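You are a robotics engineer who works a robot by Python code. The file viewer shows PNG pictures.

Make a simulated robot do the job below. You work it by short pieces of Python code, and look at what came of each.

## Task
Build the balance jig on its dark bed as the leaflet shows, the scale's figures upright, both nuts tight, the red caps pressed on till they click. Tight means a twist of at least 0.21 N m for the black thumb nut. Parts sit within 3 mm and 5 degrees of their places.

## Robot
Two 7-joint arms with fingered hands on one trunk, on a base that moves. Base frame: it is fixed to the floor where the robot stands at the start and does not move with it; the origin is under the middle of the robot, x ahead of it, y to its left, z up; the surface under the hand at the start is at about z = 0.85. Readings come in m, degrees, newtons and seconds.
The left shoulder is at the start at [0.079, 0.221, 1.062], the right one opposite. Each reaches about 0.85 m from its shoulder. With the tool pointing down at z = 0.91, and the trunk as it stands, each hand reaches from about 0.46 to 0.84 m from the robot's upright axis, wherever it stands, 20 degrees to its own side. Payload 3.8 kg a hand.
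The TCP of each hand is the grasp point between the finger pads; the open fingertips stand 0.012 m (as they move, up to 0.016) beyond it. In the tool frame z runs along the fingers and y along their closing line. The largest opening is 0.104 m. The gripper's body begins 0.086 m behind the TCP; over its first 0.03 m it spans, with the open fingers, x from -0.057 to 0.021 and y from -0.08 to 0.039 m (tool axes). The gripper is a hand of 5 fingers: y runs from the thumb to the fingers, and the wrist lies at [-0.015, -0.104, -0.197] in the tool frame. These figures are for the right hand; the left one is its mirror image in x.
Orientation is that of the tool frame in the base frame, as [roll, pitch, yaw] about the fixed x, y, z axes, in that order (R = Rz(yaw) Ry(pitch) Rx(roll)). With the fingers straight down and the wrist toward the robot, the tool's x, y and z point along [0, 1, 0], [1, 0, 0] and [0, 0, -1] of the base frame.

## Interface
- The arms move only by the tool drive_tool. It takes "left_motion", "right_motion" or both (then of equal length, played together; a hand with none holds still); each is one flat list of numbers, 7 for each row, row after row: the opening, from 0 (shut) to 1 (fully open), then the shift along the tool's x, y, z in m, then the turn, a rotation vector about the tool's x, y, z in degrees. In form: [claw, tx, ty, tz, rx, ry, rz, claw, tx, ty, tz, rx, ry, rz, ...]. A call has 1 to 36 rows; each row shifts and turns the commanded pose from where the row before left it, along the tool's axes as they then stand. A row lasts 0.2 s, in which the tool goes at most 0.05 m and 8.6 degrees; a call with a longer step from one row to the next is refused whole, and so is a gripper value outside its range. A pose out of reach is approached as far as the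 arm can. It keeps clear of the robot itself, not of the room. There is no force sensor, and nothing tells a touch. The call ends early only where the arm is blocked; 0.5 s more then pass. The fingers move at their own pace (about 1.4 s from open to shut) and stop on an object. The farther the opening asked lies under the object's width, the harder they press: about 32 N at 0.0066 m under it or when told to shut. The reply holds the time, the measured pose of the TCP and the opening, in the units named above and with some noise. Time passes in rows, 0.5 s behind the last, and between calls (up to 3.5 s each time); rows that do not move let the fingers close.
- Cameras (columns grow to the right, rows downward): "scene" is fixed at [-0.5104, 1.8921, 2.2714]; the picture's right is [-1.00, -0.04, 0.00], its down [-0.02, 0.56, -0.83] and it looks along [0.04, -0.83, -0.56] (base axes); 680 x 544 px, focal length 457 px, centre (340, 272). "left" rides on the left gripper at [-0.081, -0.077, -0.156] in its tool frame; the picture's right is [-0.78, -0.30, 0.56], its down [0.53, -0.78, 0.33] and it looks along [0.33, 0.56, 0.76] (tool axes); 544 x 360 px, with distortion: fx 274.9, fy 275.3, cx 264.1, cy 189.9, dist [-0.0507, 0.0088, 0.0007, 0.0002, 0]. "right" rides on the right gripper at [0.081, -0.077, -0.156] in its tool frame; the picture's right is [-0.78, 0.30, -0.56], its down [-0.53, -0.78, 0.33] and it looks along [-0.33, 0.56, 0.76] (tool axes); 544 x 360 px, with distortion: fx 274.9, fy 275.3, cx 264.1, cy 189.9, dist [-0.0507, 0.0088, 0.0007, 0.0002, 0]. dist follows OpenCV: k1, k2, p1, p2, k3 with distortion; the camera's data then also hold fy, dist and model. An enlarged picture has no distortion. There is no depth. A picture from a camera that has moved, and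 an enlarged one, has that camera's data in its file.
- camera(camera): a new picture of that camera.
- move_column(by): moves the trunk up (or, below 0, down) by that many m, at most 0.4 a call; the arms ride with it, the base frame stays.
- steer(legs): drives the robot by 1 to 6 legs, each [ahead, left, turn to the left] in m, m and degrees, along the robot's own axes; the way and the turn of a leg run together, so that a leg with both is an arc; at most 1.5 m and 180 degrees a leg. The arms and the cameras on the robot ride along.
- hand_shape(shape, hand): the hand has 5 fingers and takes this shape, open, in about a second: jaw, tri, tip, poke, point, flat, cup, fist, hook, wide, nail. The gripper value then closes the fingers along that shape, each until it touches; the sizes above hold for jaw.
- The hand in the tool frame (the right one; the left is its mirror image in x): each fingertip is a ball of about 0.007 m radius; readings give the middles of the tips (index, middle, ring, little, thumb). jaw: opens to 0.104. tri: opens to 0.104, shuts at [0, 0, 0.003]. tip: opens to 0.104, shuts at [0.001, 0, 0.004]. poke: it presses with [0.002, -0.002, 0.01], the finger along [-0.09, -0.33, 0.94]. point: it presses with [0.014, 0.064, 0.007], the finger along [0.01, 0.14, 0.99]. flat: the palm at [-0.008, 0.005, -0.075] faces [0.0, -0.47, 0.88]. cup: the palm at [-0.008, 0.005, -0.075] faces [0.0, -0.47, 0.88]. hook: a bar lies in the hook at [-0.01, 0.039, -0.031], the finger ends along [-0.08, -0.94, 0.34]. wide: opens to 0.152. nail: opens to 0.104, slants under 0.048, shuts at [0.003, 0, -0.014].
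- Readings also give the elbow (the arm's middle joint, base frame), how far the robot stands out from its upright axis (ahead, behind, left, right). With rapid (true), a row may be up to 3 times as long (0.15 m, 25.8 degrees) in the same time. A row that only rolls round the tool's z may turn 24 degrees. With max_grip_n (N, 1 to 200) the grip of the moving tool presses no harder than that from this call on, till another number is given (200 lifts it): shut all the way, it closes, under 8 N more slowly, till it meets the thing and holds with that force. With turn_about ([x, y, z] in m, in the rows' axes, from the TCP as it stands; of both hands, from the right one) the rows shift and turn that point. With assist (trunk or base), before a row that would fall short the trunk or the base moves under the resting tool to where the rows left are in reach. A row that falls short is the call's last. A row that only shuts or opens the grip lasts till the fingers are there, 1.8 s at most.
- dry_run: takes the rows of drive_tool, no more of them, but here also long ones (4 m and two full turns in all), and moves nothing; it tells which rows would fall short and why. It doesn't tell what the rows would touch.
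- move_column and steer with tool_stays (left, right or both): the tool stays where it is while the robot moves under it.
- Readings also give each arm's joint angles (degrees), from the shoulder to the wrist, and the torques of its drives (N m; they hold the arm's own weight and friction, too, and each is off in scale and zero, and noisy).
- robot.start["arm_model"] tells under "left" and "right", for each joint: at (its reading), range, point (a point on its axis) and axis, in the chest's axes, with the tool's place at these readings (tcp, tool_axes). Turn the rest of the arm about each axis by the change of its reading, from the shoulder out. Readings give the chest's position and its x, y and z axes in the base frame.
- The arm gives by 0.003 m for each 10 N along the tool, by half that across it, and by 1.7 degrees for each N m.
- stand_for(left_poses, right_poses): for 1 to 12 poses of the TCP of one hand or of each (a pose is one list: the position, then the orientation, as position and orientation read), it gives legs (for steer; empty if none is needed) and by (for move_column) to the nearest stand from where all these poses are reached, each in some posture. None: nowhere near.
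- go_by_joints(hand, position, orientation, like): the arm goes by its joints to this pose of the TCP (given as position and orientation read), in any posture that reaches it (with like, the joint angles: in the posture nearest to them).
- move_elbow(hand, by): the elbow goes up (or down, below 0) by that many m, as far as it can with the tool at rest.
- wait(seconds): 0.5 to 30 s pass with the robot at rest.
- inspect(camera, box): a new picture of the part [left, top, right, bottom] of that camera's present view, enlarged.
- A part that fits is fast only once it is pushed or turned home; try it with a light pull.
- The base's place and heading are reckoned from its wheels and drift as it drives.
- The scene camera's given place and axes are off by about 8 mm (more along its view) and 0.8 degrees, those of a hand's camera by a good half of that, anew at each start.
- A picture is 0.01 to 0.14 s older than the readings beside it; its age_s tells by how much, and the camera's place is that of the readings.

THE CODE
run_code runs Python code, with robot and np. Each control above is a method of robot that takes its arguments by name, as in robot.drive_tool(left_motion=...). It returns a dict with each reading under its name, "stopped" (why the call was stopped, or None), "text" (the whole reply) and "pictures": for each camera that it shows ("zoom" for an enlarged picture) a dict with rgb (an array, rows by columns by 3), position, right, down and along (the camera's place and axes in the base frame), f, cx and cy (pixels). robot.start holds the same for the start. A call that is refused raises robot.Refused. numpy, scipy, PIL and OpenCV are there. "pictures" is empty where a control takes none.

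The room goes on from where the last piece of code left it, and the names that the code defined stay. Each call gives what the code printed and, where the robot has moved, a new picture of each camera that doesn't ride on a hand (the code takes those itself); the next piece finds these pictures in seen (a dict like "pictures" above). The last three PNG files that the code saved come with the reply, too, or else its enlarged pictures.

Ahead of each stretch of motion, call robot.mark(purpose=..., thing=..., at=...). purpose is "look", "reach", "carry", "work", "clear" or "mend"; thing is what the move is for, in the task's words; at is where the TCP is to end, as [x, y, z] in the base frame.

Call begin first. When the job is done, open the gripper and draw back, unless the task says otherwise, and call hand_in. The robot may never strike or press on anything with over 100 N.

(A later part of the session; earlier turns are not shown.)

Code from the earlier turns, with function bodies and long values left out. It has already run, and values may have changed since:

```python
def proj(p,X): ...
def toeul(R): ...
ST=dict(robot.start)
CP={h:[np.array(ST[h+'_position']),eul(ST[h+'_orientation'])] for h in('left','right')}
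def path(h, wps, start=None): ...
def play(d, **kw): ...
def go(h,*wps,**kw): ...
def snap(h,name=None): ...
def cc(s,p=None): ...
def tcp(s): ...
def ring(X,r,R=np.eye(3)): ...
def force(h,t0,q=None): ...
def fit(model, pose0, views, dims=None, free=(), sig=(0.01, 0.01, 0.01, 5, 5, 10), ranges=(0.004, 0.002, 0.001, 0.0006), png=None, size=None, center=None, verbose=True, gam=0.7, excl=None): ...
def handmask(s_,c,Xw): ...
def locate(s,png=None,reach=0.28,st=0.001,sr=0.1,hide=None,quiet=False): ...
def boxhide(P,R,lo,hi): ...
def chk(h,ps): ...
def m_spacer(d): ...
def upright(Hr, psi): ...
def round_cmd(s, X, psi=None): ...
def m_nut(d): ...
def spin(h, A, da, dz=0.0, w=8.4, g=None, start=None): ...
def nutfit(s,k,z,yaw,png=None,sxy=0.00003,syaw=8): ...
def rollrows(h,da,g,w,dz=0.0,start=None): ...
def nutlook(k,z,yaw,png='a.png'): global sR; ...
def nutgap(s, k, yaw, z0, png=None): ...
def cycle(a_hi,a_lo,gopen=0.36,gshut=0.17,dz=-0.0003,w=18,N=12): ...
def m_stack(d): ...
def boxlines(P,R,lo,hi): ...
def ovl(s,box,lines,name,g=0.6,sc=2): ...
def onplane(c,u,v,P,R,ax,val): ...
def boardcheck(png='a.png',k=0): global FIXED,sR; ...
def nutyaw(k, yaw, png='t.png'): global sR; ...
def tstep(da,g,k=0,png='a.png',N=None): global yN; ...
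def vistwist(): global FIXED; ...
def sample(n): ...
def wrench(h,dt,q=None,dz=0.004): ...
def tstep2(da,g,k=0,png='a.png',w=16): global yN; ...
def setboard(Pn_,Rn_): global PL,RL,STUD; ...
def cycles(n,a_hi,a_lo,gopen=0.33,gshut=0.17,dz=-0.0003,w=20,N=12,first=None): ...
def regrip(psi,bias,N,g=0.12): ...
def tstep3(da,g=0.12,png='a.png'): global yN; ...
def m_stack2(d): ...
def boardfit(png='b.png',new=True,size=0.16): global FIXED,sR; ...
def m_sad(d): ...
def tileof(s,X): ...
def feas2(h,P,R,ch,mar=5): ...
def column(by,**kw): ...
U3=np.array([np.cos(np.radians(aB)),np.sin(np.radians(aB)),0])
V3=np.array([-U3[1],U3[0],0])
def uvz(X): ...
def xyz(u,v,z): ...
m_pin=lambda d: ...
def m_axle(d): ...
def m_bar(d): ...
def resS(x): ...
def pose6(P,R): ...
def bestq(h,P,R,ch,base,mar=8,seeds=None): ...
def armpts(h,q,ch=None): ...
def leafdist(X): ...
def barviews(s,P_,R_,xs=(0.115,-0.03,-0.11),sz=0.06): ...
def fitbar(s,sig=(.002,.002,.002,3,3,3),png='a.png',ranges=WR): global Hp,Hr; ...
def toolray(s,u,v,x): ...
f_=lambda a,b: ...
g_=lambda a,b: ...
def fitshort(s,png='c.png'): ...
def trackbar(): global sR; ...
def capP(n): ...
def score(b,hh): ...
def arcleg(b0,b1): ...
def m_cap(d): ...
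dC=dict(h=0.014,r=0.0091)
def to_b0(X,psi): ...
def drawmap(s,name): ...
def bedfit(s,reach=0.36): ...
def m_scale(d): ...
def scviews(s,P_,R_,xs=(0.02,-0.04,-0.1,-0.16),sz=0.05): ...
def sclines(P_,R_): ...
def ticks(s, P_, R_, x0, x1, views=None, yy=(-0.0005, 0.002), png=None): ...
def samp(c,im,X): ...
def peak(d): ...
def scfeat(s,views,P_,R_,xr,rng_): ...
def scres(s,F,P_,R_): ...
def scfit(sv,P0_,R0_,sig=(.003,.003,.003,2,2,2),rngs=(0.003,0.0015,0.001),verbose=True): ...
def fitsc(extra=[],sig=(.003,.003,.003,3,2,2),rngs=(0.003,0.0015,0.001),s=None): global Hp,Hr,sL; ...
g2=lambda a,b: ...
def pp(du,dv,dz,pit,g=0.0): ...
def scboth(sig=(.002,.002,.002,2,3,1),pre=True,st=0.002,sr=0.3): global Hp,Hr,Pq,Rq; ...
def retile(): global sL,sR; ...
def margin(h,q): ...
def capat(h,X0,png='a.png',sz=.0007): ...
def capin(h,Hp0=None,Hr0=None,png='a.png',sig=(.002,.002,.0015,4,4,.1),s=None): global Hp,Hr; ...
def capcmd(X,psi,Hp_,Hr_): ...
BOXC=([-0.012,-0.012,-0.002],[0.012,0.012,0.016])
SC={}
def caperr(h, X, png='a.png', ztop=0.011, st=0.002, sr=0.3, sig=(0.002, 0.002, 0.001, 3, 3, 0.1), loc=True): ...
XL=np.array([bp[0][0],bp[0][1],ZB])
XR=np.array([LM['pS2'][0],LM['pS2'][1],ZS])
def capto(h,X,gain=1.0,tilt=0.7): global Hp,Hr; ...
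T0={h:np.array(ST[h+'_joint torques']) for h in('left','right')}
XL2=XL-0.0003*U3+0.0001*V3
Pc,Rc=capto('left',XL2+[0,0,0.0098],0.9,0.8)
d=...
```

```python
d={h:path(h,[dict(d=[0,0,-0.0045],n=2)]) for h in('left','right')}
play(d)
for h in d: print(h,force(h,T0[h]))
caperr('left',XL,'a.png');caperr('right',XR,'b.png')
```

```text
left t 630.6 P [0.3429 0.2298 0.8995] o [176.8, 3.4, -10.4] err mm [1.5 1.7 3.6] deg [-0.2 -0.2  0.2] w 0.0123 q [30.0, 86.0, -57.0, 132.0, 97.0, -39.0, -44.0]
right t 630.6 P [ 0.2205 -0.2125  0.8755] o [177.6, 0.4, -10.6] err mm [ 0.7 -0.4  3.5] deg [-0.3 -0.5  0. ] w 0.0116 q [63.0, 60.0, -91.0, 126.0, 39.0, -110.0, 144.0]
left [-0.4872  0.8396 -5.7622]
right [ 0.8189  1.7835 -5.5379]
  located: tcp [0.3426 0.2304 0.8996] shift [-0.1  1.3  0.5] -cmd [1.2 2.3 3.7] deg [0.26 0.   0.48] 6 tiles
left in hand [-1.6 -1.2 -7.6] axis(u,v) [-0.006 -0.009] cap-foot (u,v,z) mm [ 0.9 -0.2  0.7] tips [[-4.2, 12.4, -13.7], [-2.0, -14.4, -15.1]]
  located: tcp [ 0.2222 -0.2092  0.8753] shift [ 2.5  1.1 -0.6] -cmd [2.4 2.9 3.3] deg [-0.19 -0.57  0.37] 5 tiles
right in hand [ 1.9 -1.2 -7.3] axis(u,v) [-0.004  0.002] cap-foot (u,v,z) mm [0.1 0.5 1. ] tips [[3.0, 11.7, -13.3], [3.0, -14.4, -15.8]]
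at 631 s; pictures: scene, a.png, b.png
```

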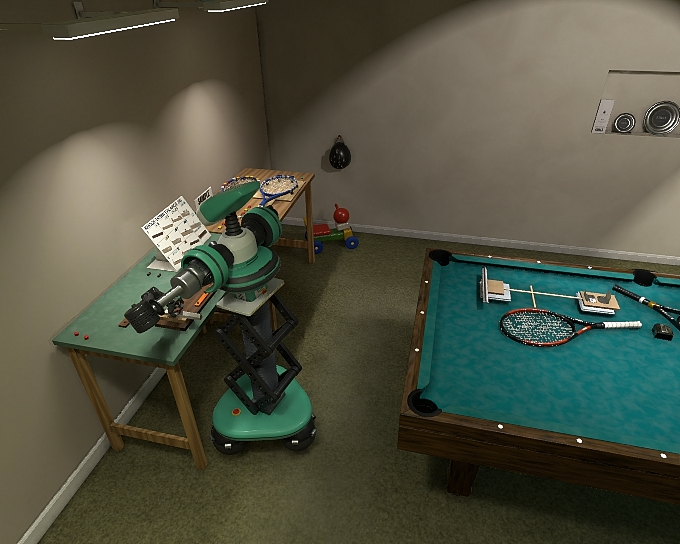

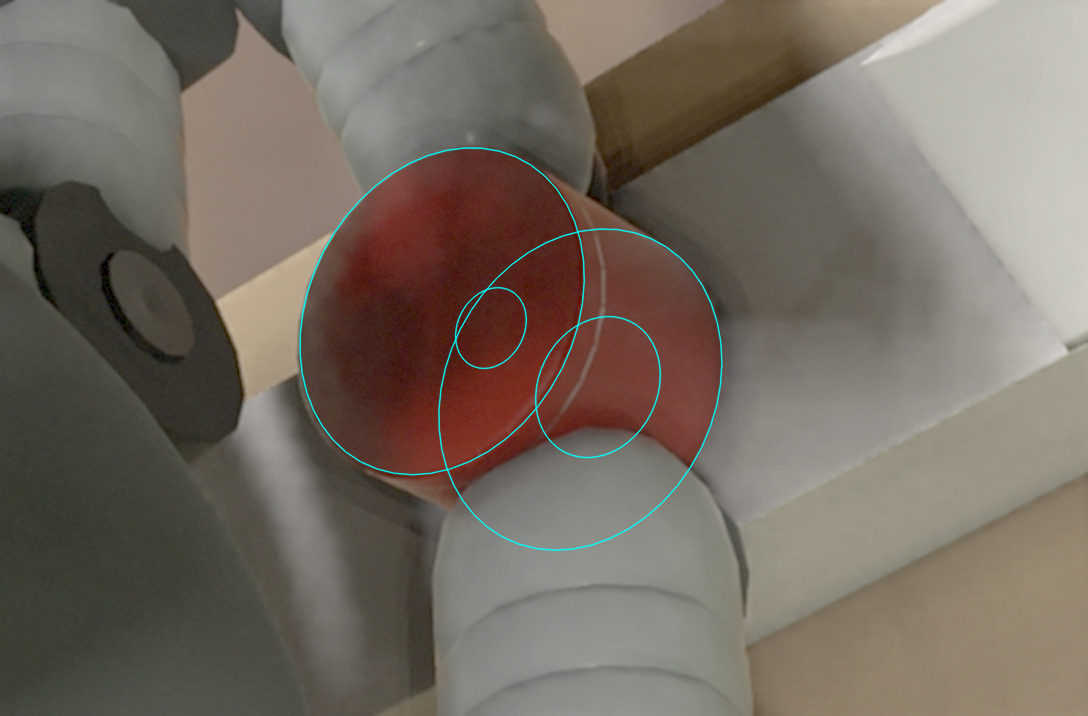

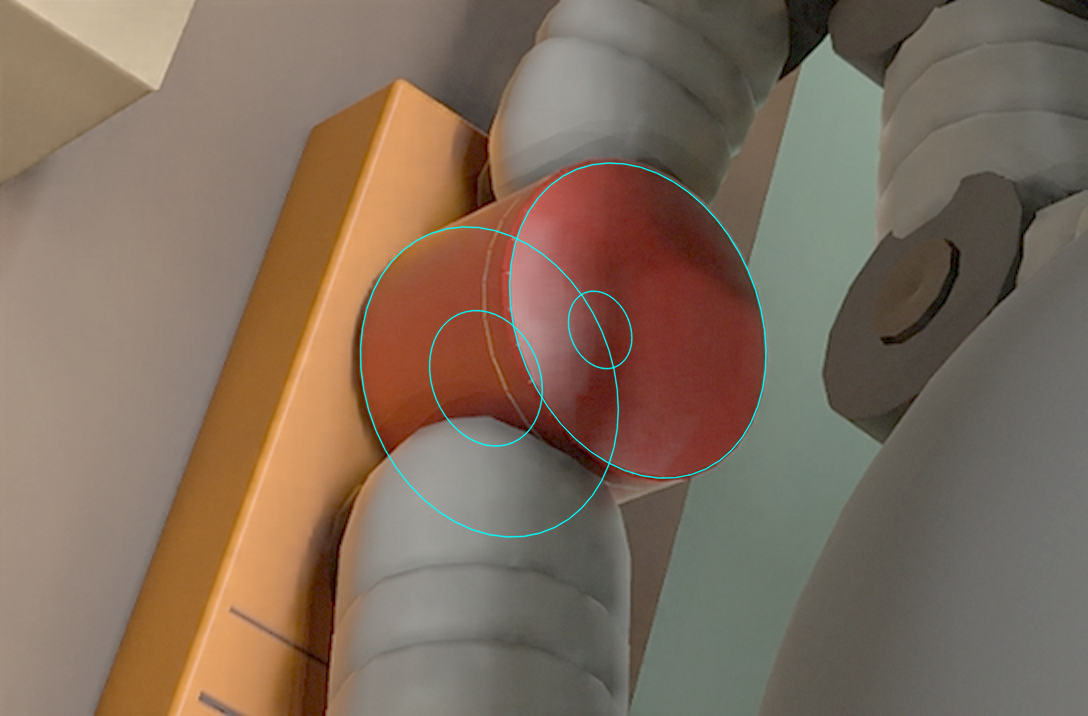

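```python
d={h:path(h,[dict(d=[0,0,0],n=1),dict(d=[0,0,-0.004],n=2)]) for h in('left','right')}
play(d,max_grip_n=12)
for h in d: print(h,force(h,T0[h]))
caperr('left',XL,'a.png');caperr('right',XR,'b.png')
```

```text
left t 631.6 P [0.3434 0.2296 0.8979] o [176.8, 3.3, -10.4] err mm [2.  1.5 6. ] deg [-0.2 -0.3  0.2] w 0.0129 q [30.0, 85.0, -57.0, 132.0, 97.0, -39.0, -44.0]
right t 631.6 P [ 0.2211 -0.2113  0.874 ] o [177.6, 0.2, -10.6] err mm [1.3 0.8 6. ] deg [-0.3 -0.7  0. ] w 0.0121 q [62.0, 60.0, -91.0, 125.0, 39.0, -110.0, 144.0]
left [  1.1466  -1.9104 -13.0282]
right [  0.1636   1.8004 -10.7778]
  located: tcp [0.3437 0.2285 0.8956] shift [-0.5 -0.3 -2.1] -cmd [2.3 0.4 3.8] deg [-0.06 -0.51  0.29] 6 tiles
left in hand [-1.4 -0.6 -8.5] axis(u,v) [-0.046 -0.002] cap-foot (u,v,z) mm [ 2.5 -2.5 -2.3] tips [[-2.9, 12.1, -14.2], [-3.6, -14.1, -16.5]]
  located: tcp [ 0.2218 -0.2086  0.874 ] shift [ 2.9  3.2 -0.6] -cmd [1.9 3.5 6. ] deg [-0.24 -0.74  0.33] 5 tiles
right in hand [ 2.1 -0.5 -8.1] axis(u,v) [-0.011 -0.039] cap-foot (u,v,z) mm [-0.3  0.4  0.5] tips [[4.3, 12.3, -15.0], [2.8, -14.3, -15.6]]
at 632 s; pictures: scene, a.png, b.png
```

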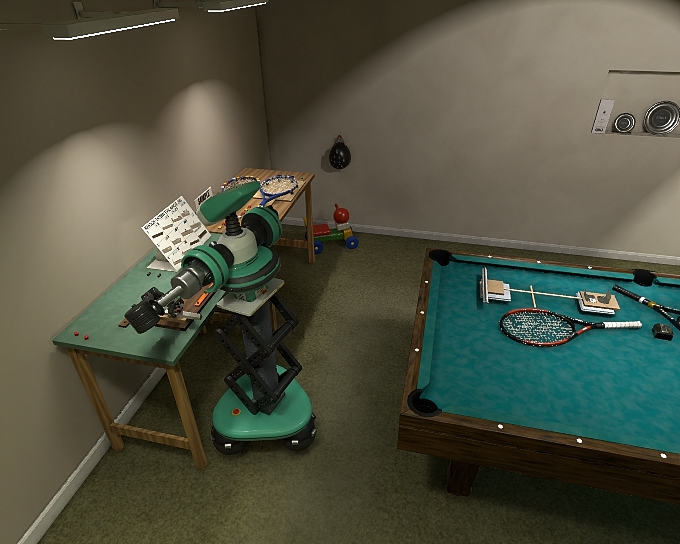

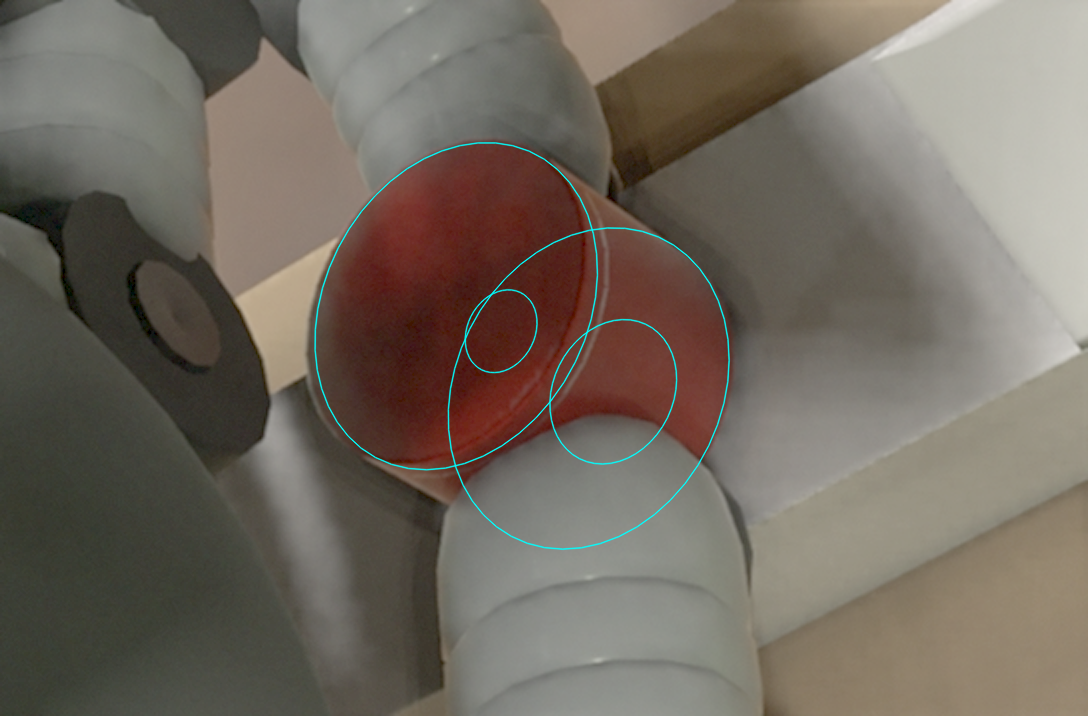

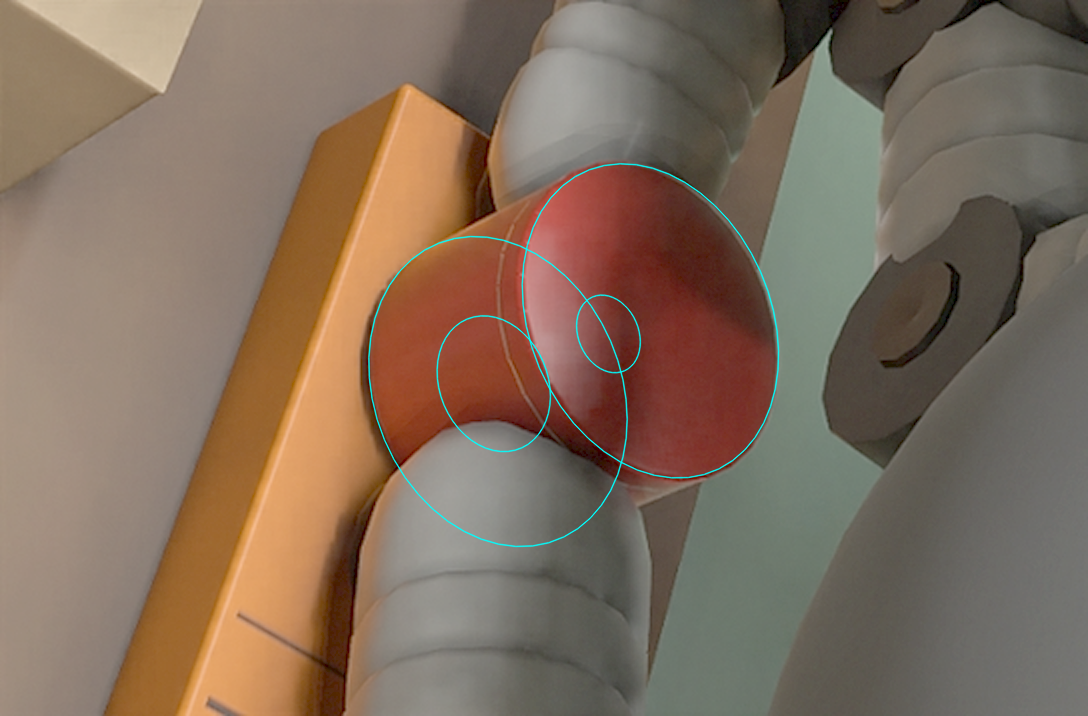

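```python
d={h:path(h,[dict(d=[0,0,0.0095],n=3)]) for h in('left','right')}
play(d)
for h in d: print(h,force(h,T0[h]))
caperr('left',XL,'a.png',st=0.001,sr=0.2);caperr('right',XR,'b.png')
```

```text
left t 632.6 P [0.3427 0.2303 0.9008] o [177.0, 3.4, -10.5] err mm [ 1.3  2.2 -0.6] deg [-0.  -0.3  0.1] w 0.0114 q [30.0, 86.0, -57.0, 133.0, 97.0, -40.0, -44.0]
right t 632.6 P [ 0.2213 -0.2109  0.8774] o [177.6, 0.6, -10.5] err mm [ 1.5  1.2 -0.1] deg [-0.2 -0.3  0.1] w 0.0115 q [63.0, 60.0, -91.0, 126.0, 40.0, -111.0, 144.0]
left [-0.0174 -0.2584  0.3898]
right [1.2375 0.9177 0.5989]
  located: tcp [0.3425 0.2304 0.9015] shift [ 0.6  0.5 -1.3] -cmd [1.1 2.3 0.2] deg [ 0.21 -0.12  0.49] 6 tiles
left in hand [-1.7 -1.1 -8.5] axis(u,v) [-0.057  0.015] cap-foot (u,v,z) mm [ 0.7 -0.4  3.6] tips [[-2.9, 12.1, -14.2], [-2.3, -14.1, -16.3]]
  located: tcp [ 0.2223 -0.2087  0.8773] shift [ 2.   3.2 -0.2] -cmd [ 2.4  3.5 -0.1] deg [-0.07 -0.4   0.41] 5 tiles
right in hand [ 2.1 -1.1 -7.9] axis(u,v) [ 0.016 -0.025] cap-foot (u,v,z) mm [0.3 0.9 3.5] tips [[4.7, 12.2, -14.3], [2.5, -13.5, -14.7]]
at 633 s; pictures: scene, a.png, b.png
```

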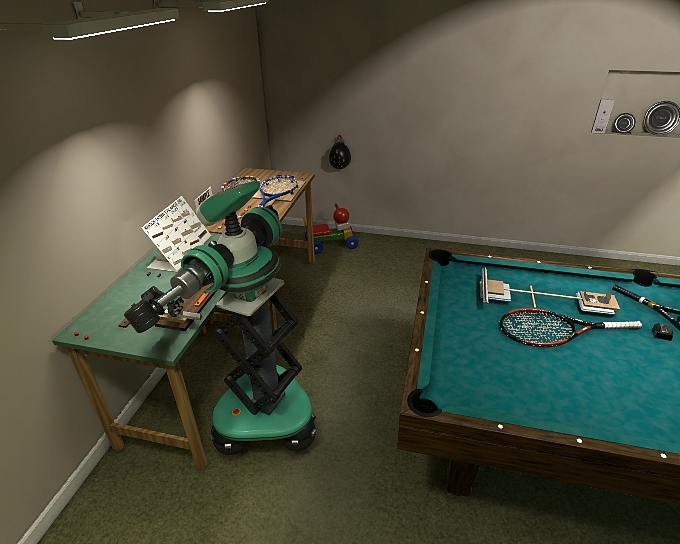

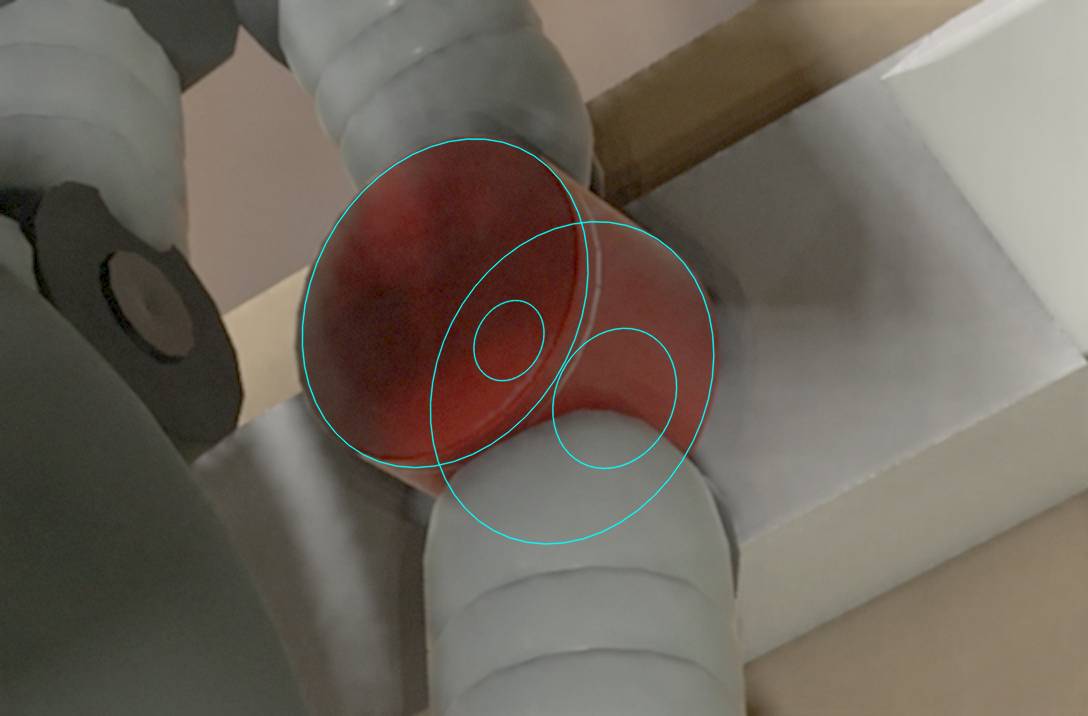

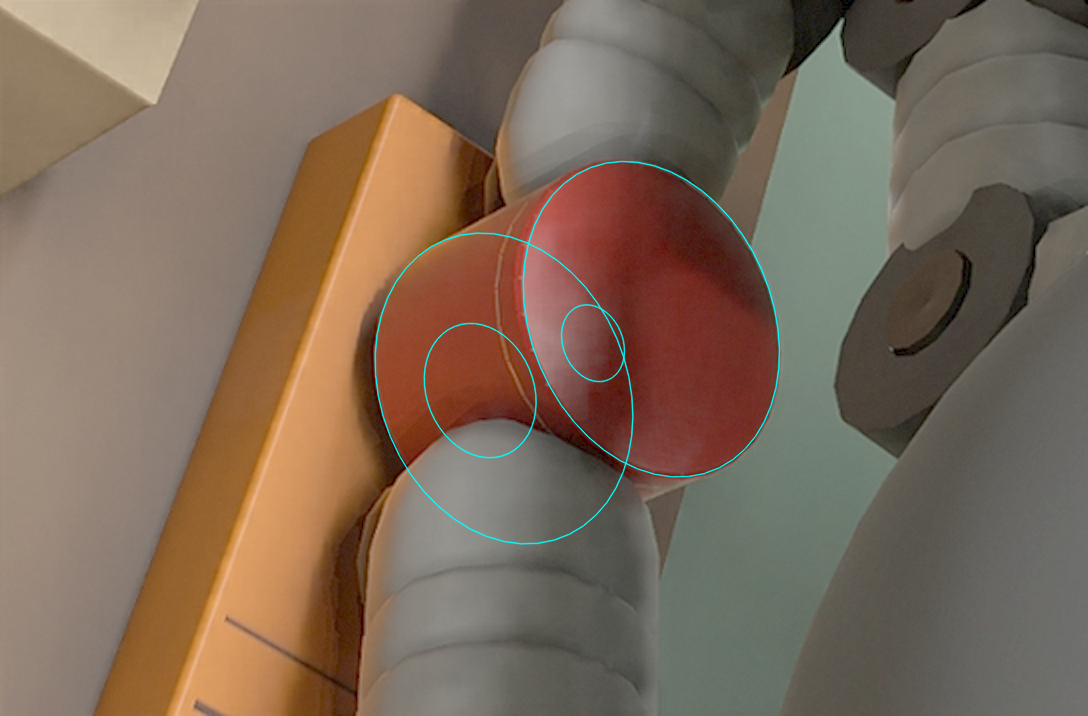

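```python
d={h:path(h,[dict(d=[0,0,-0.002],n=1),dict(d=[0,0,0],g=0.24,jump=True,n=2),dict(d=[0,0,0.017],n=2),dict(d=[0,0,0],g=0.0,jump=True,n=1),dict(d=[0,0,0],n=1)]) for h in('left','right')}
play(d,max_grip_n=20)
def capon(h,X,png='a.png',st=0.0015,sr=0.25):
    s=snap(h);locate(s,hide=boxhide(X,np.eye(3),*BOXC),st=st,sr=sr,reach=0.25);P,R=tcp(s);SC[h]=s
    Pk,Rk,_=fit(m_cap,(X+[0,0,0.0005],np.eye(3)),[s],dC,sig=(.0005,.0005,.002,1,1,.1),ranges=(0.002,0.001,0.0006),excl=handmask,size=0.04,verbose=False)
    e=Pk-X;tips=np.array(ST[h+'_fingertips'])[[0,4]];tw=tips@R.T+P-Pk
    print(h,'cap-foot (u,v,z) mm',np.round([e@U3*1000,e@V3*1000,e[2]*1000],1),'tips on cap (u,v,z)',np.round(np.c_[tw@U3,tw@V3,tw[:,2]]*1000,1).tolist(),'tool',(tips*1000).round(1).tolist(),'F',force(h,T0[h]).round(1))
    uv=proj(cc(s),X+[0,0,0.01])[0]
    ovl(s,[uv[0]-45,uv[1]-30,uv[0]+46,uv[1]+30],[ring(X,0.0091),ring(X+[0,0,0.014],0.0088)],png,g=0.5);return Pk
capon('left',XL,'a.png');capon('right',XR,'b.png')
```

```text
left t 636.7 P [0.3435 0.2308 0.9156] o [177.0, 3.5, -10.5] err mm [ 2.1  2.7 -0.8] deg [ 0.  -0.2  0.1] w 0.0002 q [31.0, 88.0, -55.0, 134.0, 99.0, -40.0, -43.0]
right t 636.7 P [ 0.2207 -0.2119  0.8924] o [177.6, 0.6, -10.5] err mm [ 0.9  0.2 -0.1] deg [-0.2 -0.3  0.1] w 0.0 q [64.0, 60.0, -89.0, 127.0, 41.0, -112.0, 143.0]
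  located: tcp [0.3433 0.2312 0.9166] shift [ 0.2  1.2 -0.1] -cmd [1.9 3.  0.2] deg [ 0.28 -0.13  0.47] 6 tiles
left cap-foot (u,v,z) mm [ 0.3 -0.1  1.8] tips on cap (u,v,z) [[-1.4, -3.2, 23.2], [1.3, 6.7, 23.3]] tool [[-4.6, 3.0, -14.5], [-1.8, -6.8, -15.3]] F [-0.1  0.1 -0. ]
  located: tcp [ 0.2227 -0.2084  0.8924] shift [ 2.5  2.3 -0.9] -cmd [ 2.9  3.7 -0.1] deg [-0.13 -0.38  0.42] 5 tiles
right cap-foot (u,v,z) mm [-0.4  0.3  0.7] tips on cap (u,v,z) [[4.0, -2.8, 24.4], [1.0, 6.8, 24.6]] tool [[4.9, 2.9, -14.2], [1.9, -6.7, -14.8]] F [ 0.3 -0.5 -0.9]
at 637 s; pictures: scene, a.png, b.png
```

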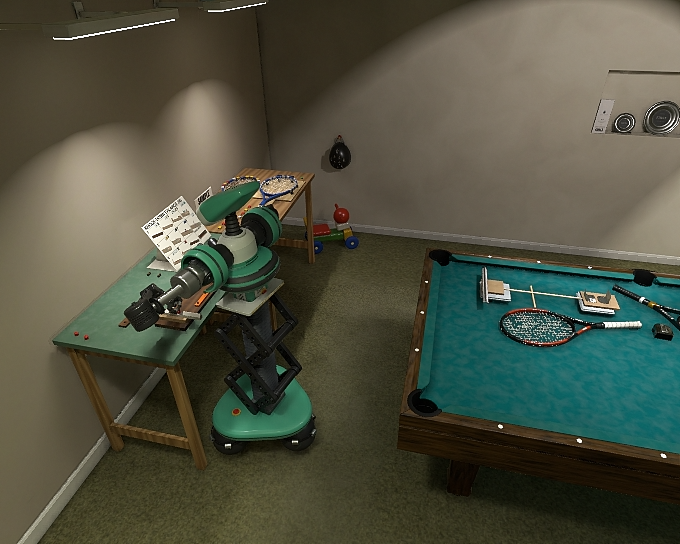

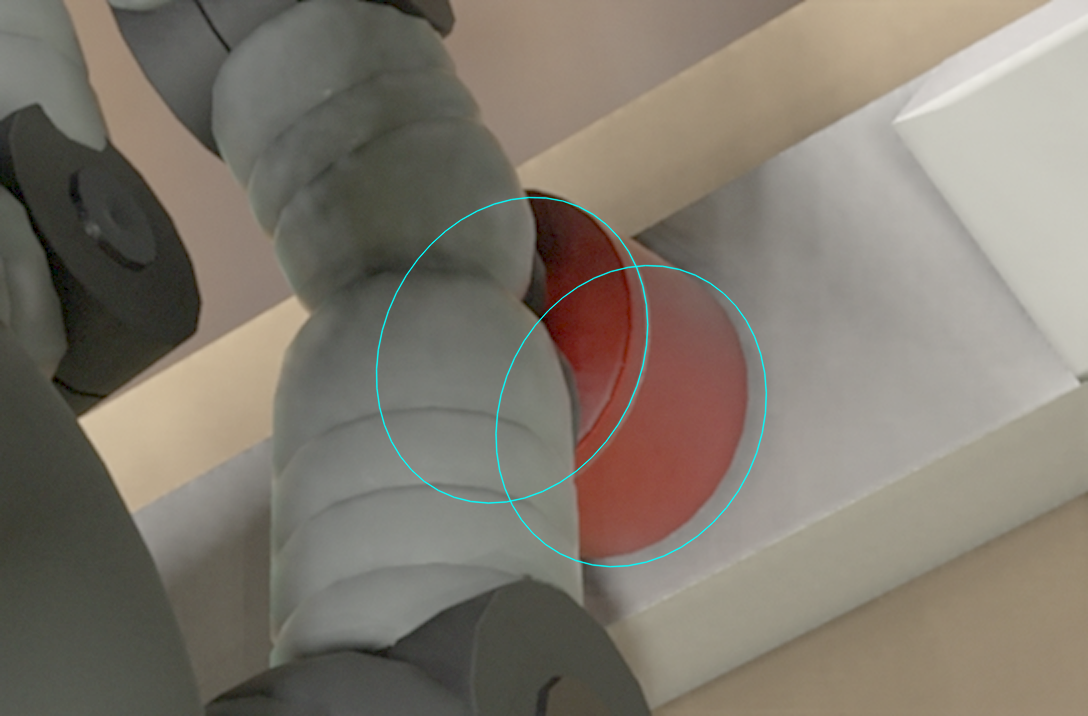

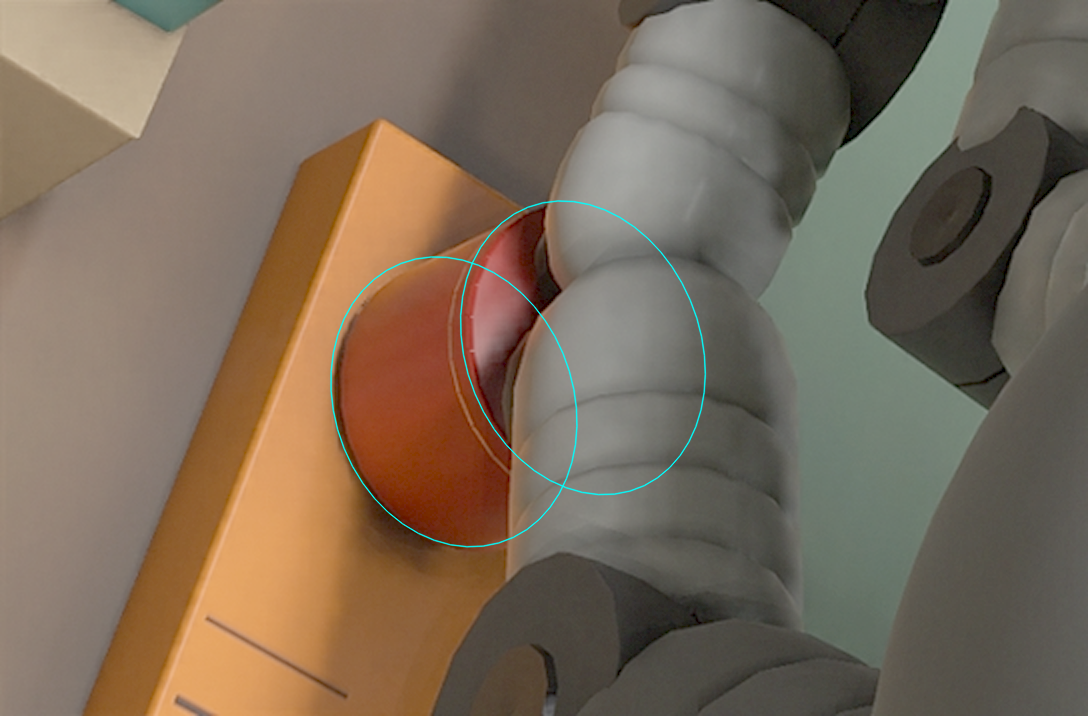

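```python
T0={h:np.array(ST[h+'_joint torques']) for h in('left','right')}
d={'left':path('left',[dict(d=-0.0015*V3+np.array([0,0,-0.002]),n=1),dict(d=[0,0,-0.011],n=3)]),'right':path('right',[dict(d=-0.0018*V3-0.002*U3+np.array([0,0,-0.0025]),n=1),dict(d=[0,0,-0.011],n=3)])}
play(d)
capon('left',XL,'a.png');capon('right',XR,'b.png')
```

```text
left t 638.0 P [0.3436 0.2295 0.913 ] o [176.7, 2.9, -10.4] err mm [2.5 2.9 9.6] deg [-0.4 -0.7  0.2] w 0.0002 q [30.0, 86.0, -56.0, 134.0, 98.0, -40.0, -43.0]
right t 638.0 P [ 0.2184 -0.2132  0.8892] o [177.5, -0.2, -10.5] err mm [ 0.9  0.3 10.2] deg [-0.5 -1.   0.1] w 0.0 q [63.0, 61.0, -89.0, 127.0, 40.0, -111.0, 143.0]
  located: tcp [0.3435 0.2301 0.9125] shift [ 0.1  1.3 -0.2] -cmd [2.4 3.4 9.2] deg [ 0.14 -0.48  0.56] 6 tiles
left cap-foot (u,v,z) mm [ 0.1 -0.   0.3] tips on cap (u,v,z) [[-0.7, -4.5, 22.4], [0.3, 6.1, 23.0]] tool [[-4.5, 3.3, -16.3], [-3.5, -7.2, -17.4]] F [ -0.5  -2.5 -22.3]
  located: tcp [ 0.2205 -0.2093  0.8886] shift [3.4 3.9 0.1] -cmd [2.9 4.2 9.6] deg [-0.48 -1.1   0.37] 5 tiles
right cap-foot (u,v,z) mm [-0.2  0.2 -0.1] tips on cap (u,v,z) [[0.3, -3.9, 21.6], [-1.9, 4.7, 23.0]] tool [[3.6, 3.0, -14.4], [1.5, -5.6, -16.2]] F [ -2.2  -0.7 -18.9]
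at 638 s; pictures: scene, a.png, b.png
```

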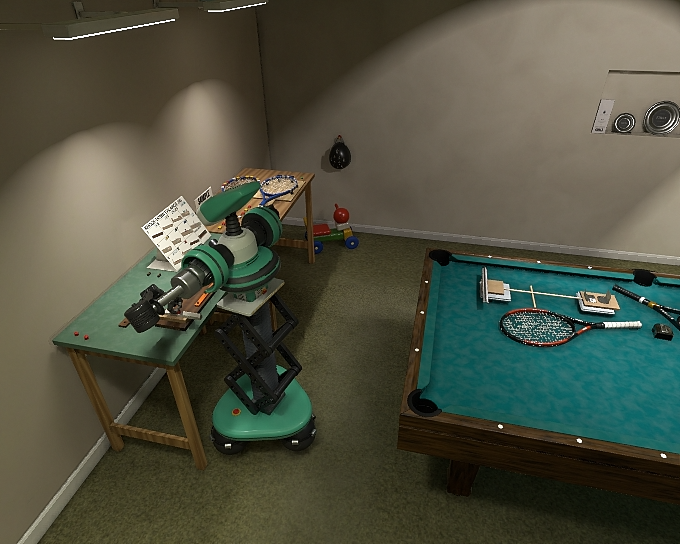

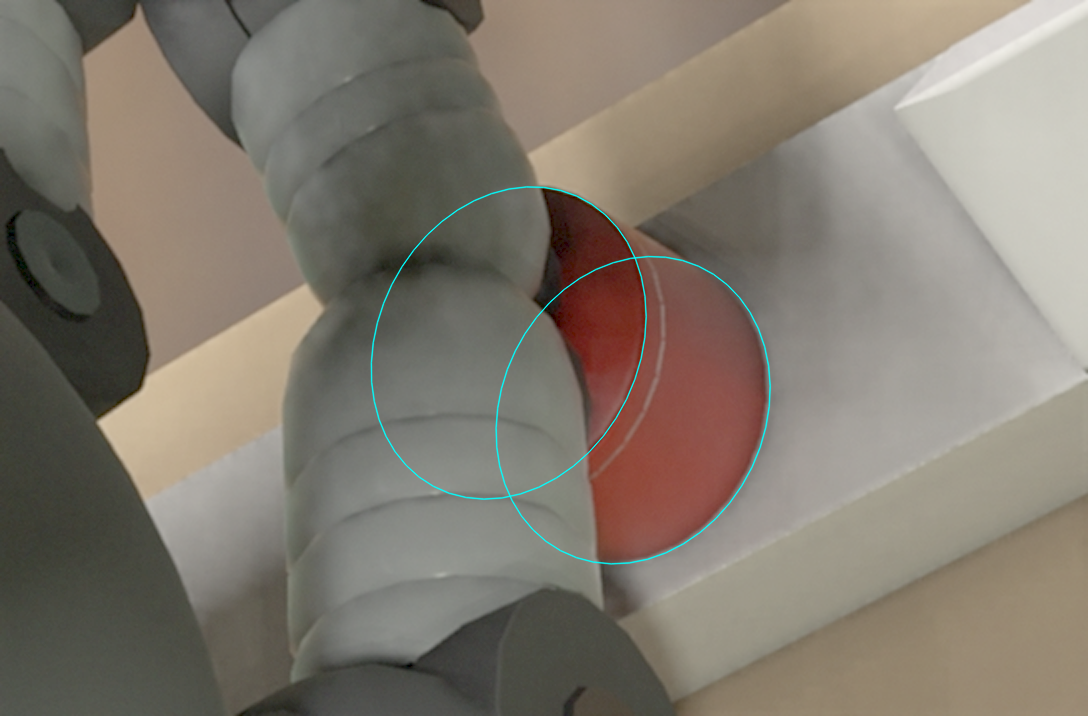

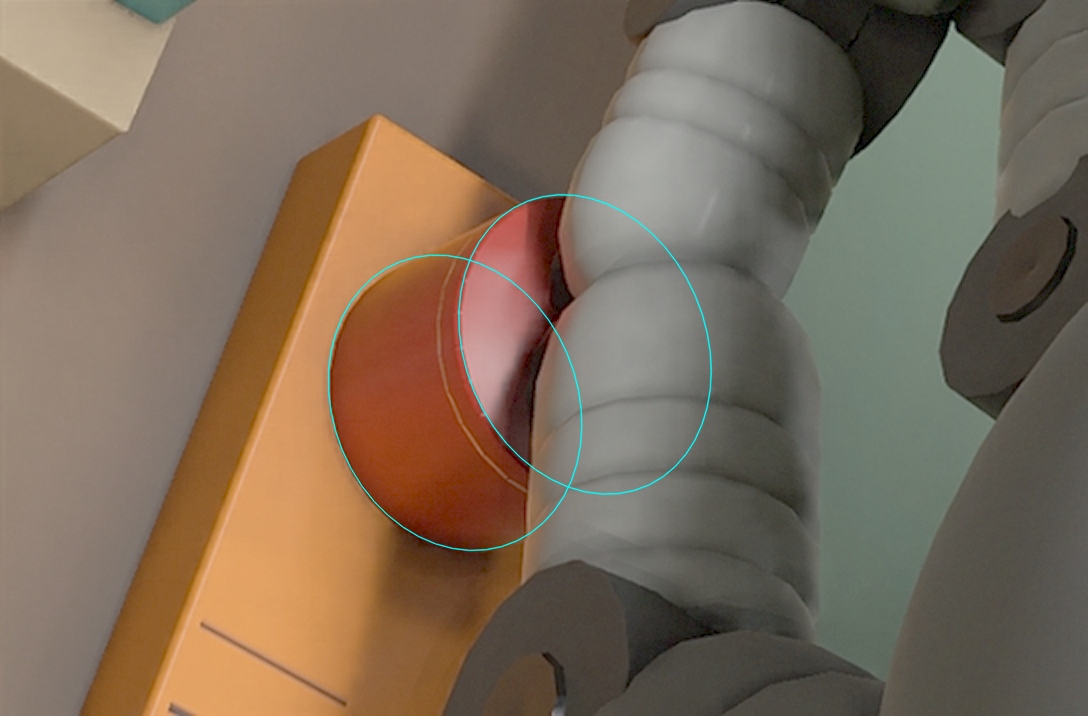

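```python
d={h:path(h,[dict(d=[0,0,-0.004],n=1),dict(d=[0,0,0],n=1)]) for h in('left','right')}
play(d)
print([force(h,T0[h]).round(1) for h in d])
back={'left':0.0012*V3-0.0004*U3,'right':0.0012*V3+0.0016*U3};zp={'left':0.8998,'right':0.8752}
d={}
for h in back:
    P,R=CP[h];P1=P+back[h]+[0,0,0.0165];P2=P1.copy();P2[2]=zp[h]
    d[h]=path(h,[dict(P=P+[0,0,0.012],n=2),dict(P=P1,n=1),dict(P=P1,g=0.27,jump=True,n=1),dict(P=P1,n=1),dict(P=P2,n=3)])
play(d)
T0={h:np.array(ST[h+'_joint torques']) for h in('left','right')}
capon('left',XL,'a.png');capon('right',XR,'b.png')
```

```text
left t 638.6 P [0.3436 0.2294 0.9126] o [176.7, 2.8, -10.3] err mm [ 2.5  2.8 13.2] deg [-0.4 -0.8  0.3] w 0.0008 q [30.0, 86.0, -56.0, 134.0, 97.0, -40.0, -43.0]
right t 638.6 P [ 0.2184 -0.2133  0.8887] o [177.4, -0.4, -10.7] err mm [ 0.9  0.2 13.7] deg [-0.6 -1.2 -0.1] w 0.0 q [65.0, 61.0, -92.0, 127.0, 40.0, -111.0, 144.0]
[array([ -2.7,  -4.1, -28.5]), array([ -0.6,  -2.4, -26.4])]
left t 641.2 P [0.3429 0.2295 0.9022] o [176.9, 3.3, -10.4] err mm [1.9 1.6 2.4] deg [-0.1 -0.3  0.2] w 0.0279 q [29.0, 86.0, -56.0, 133.0, 97.0, -39.0, -44.0]
right t 641.2 P [ 0.2195 -0.2119  0.8753] o [177.6, 0.5, -10.5] err mm [0.2 0.7 0.1] deg [-0.3 -0.4  0.1] w 0.0286 q [64.0, 60.0, -92.0, 126.0, 40.0, -110.0, 144.0]
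  located: tcp [0.3416 0.2302 0.9006] shift [0.5 1.4 0.9] -cmd [0.6 2.3 0.8] deg [ 0.17 -0.17  0.44] 6 tiles
left cap-foot (u,v,z) mm [ 0.1 -0.3 -0.2] tips on cap (u,v,z) [[-0.7, -22.2, 8.7], [-0.7, 20.8, 8.2]] tool [[-2.6, 20.9, -13.2], [-2.3, -22.0, -14.8]] F [0. 0. 0.]
  located: tcp [ 0.2216 -0.2084  0.8764] shift [ 2.1  2.7 -0.6] -cmd [2.3 4.2 1.2] deg [-0.18 -0.39  0.39] 5 tiles
right cap-foot (u,v,z) mm [-0.2  0.2 -0. ] tips on cap (u,v,z) [[-0.1, -21.4, 9.6], [-0.9, 21.7, 8.5]] tool [[2.0, 21.5, -13.9], [1.4, -21.7, -14.6]] F [0. 0. 0.]
at 641 s; pictures: scene, a.png, b.png
```

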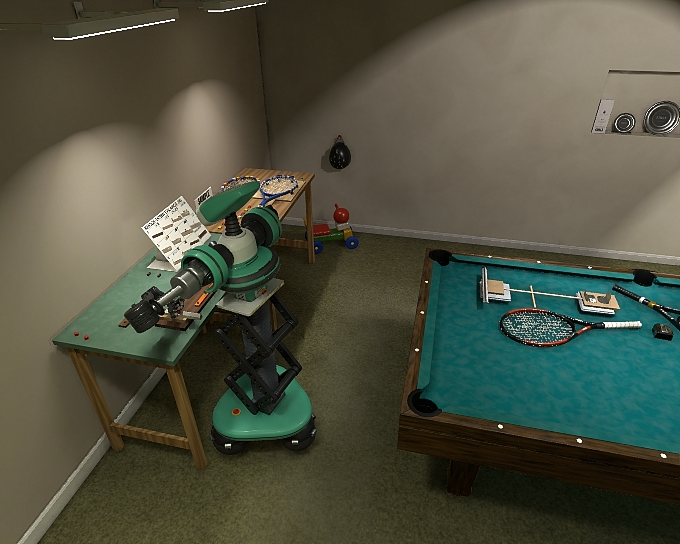

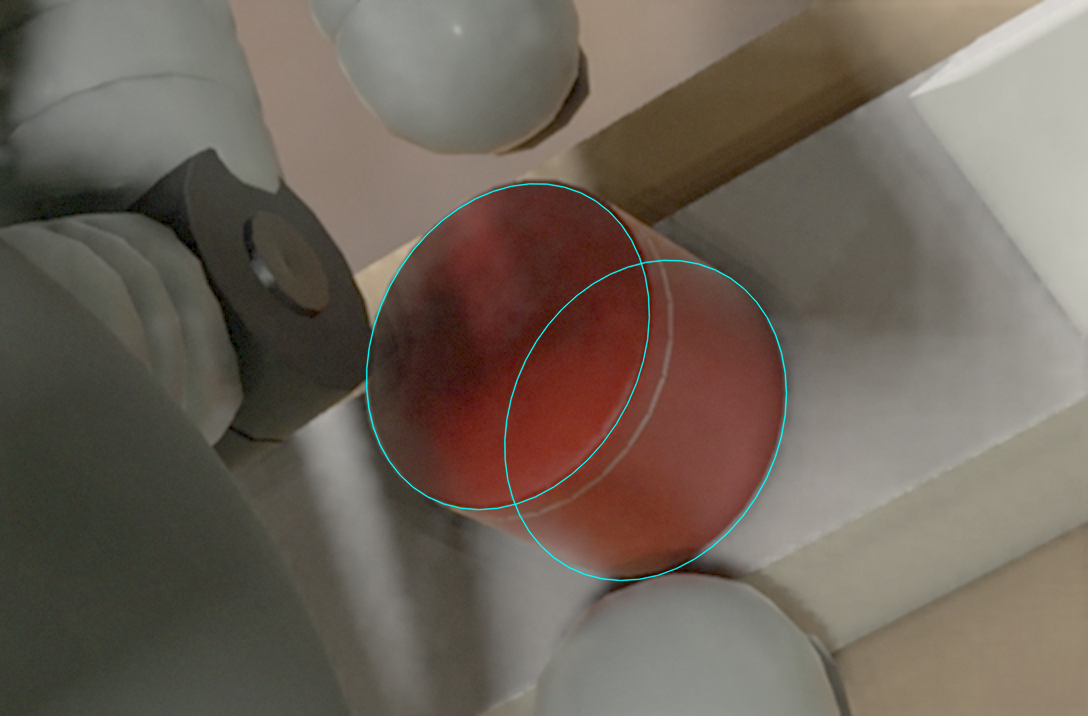

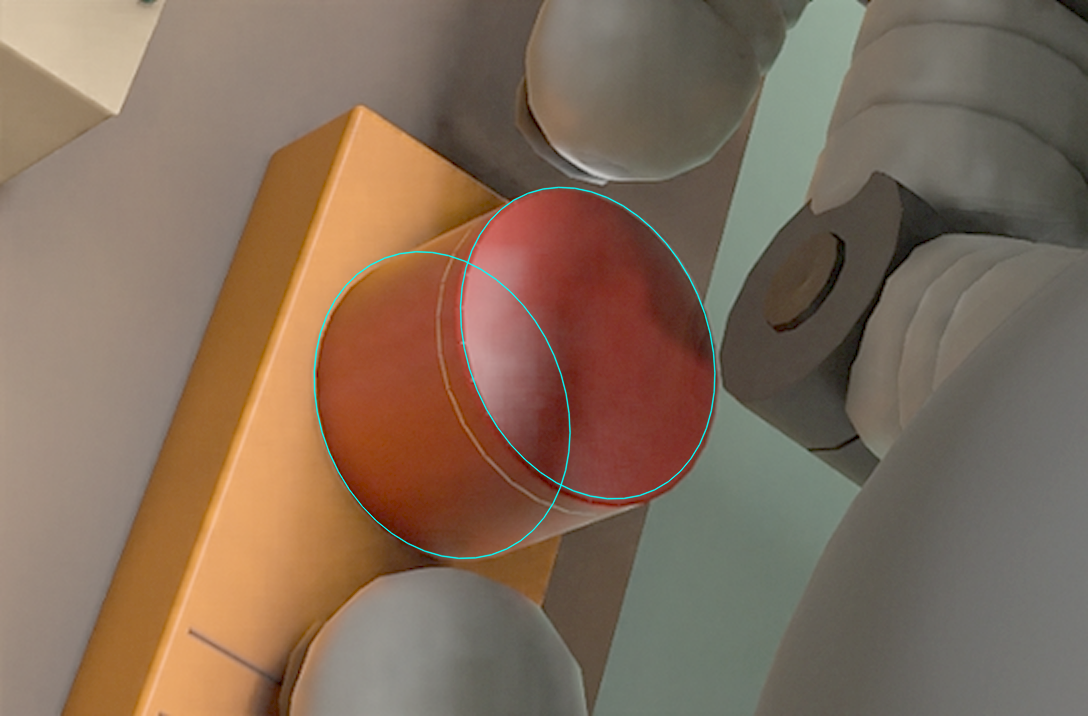

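```python
d={h:path(h,[dict(d=[0,0,0],n=1,g=0.0,jump=True),dict(d=[0,0,0],n=1),dict(d=[0,0,0.0038],n=2)]) for h in('left','right')}
play(d,max_grip_n=5)
capon('left',XL,'a.png');capon('right',XR,'b.png')
```

```text
left t 643.3 P [0.3429 0.2286 0.9042] o [177.0, 3.4, -10.5] err mm [1.9 0.7 0.6] deg [-0.  -0.3  0.1] w 0.0113 q [30.0, 86.0, -56.0, 133.0, 97.0, -40.0, -44.0]
right t 643.3 P [ 0.2212 -0.2117  0.8785] o [177.7, 0.5, -10.5] err mm [ 1.9  0.9 -0.5] deg [-0.2 -0.4  0.1] w 0.0128 q [64.0, 60.0, -91.0, 126.0, 40.0, -110.0, 144.0]
  located: tcp [0.3424 0.23   0.9041] shift [ 0.3 -0.2 -0.7] -cmd [1.4 2.1 0.5] deg [ 0.18 -0.42  0.45] 6 tiles
left cap-foot (u,v,z) mm [ 0.7 -0.1  3.5] tips on cap (u,v,z) [[-0.8, -13.8, 7.5], [-1.0, 13.4, 8.9]] tool [[-2.9, 12.3, -12.6], [-2.9, -14.8, -15.4]] F [0.  0.5 2.4]
  located: tcp [ 0.2216 -0.2087  0.8776] shift [2.3 2.9 0.3] -cmd [ 2.2  4.  -1.4] deg [-0.07 -0.32  0.44] 5 tiles
right cap-foot (u,v,z) mm [-0.1  0.3  0.1] tips on cap (u,v,z) [[0.8, -13.5, 9.2], [1.0, 14.9, 10.2]] tool [[3.0, 13.1, -12.9], [3.4, -15.2, -15.0]] F [ 0.3 -0.5  3.8]
at 643 s; pictures: scene, a.png, b.png
```

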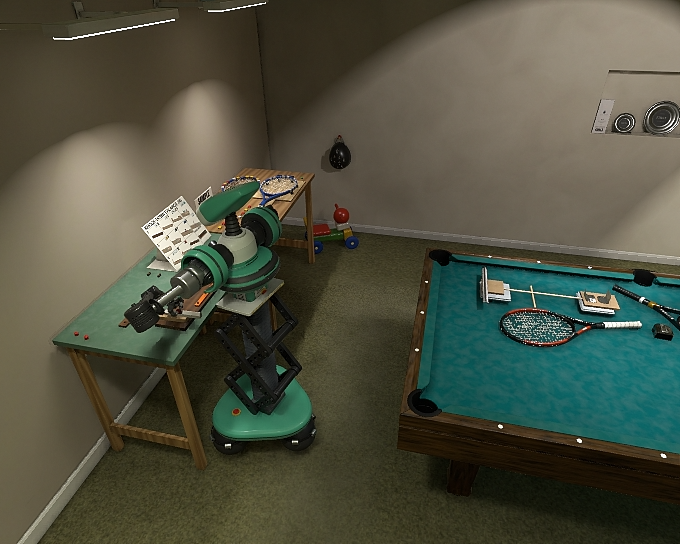

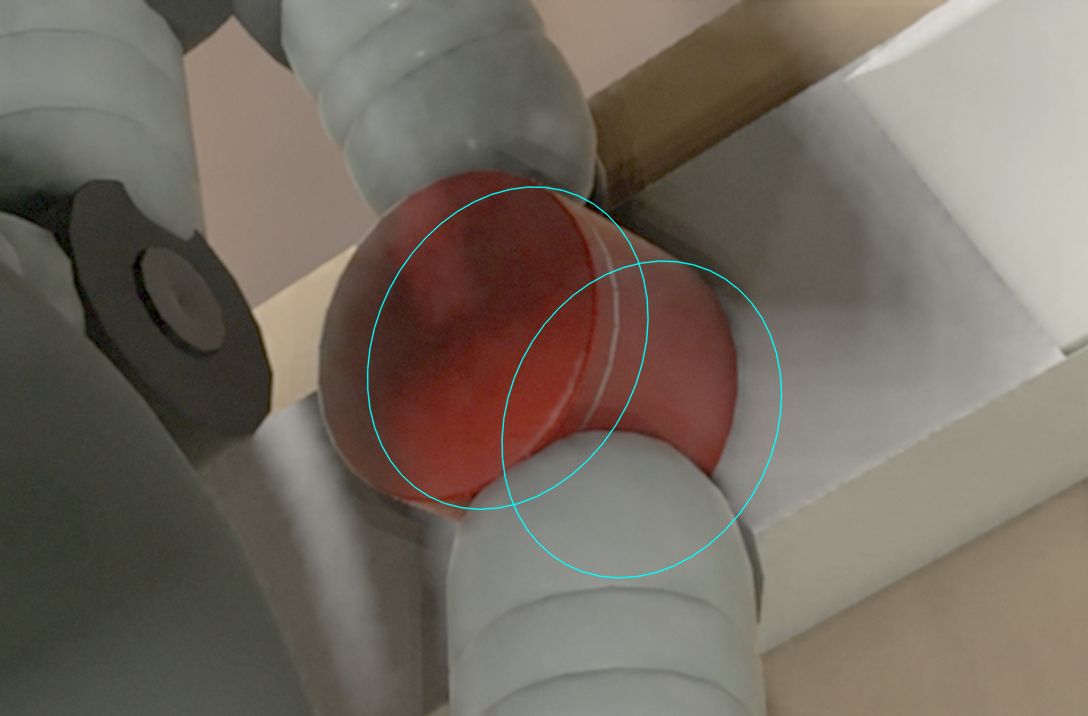

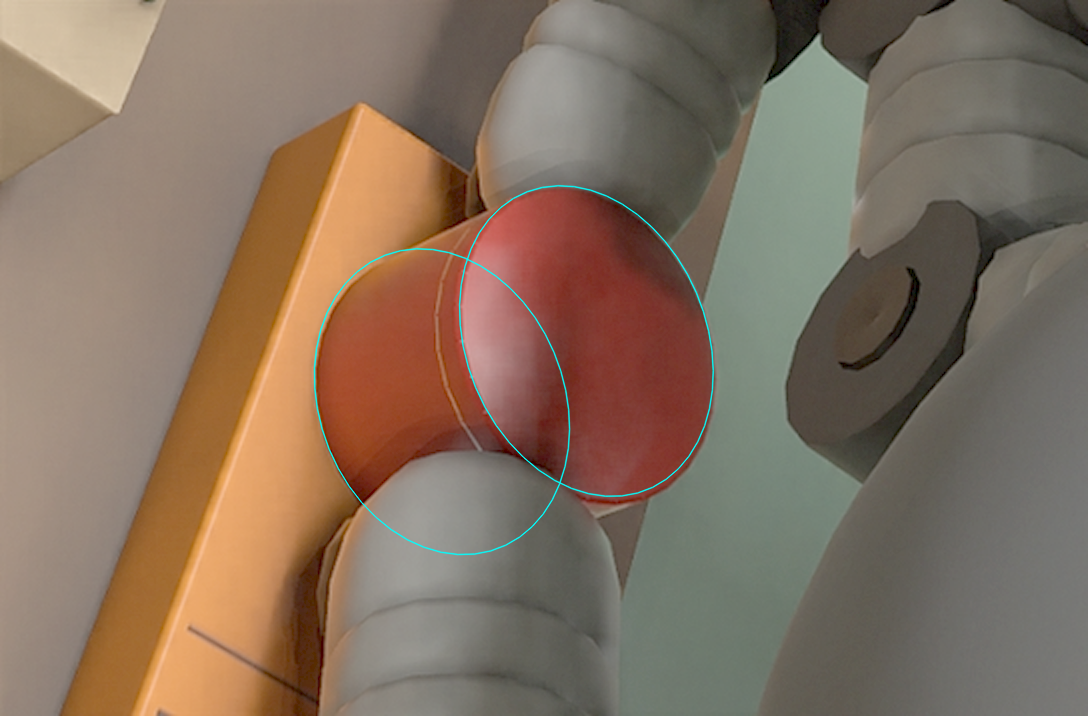

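```python
import linecache,re
ks=[k for k in linecache.cache if re.fullmatch(r'code\d+',str(k))];ks.sort(key=lambda k:int(k[4:]));print(len(ks),ks[:3],ks[-3:])
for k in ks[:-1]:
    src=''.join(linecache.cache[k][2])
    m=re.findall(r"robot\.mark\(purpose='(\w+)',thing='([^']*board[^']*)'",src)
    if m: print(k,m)
```

```text
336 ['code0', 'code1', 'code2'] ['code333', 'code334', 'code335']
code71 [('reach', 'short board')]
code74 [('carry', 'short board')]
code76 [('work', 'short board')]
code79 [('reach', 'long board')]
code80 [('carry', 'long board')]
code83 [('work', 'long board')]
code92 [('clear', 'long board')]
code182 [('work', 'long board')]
at 643 s; pictures: none, as the robot has not moved
```

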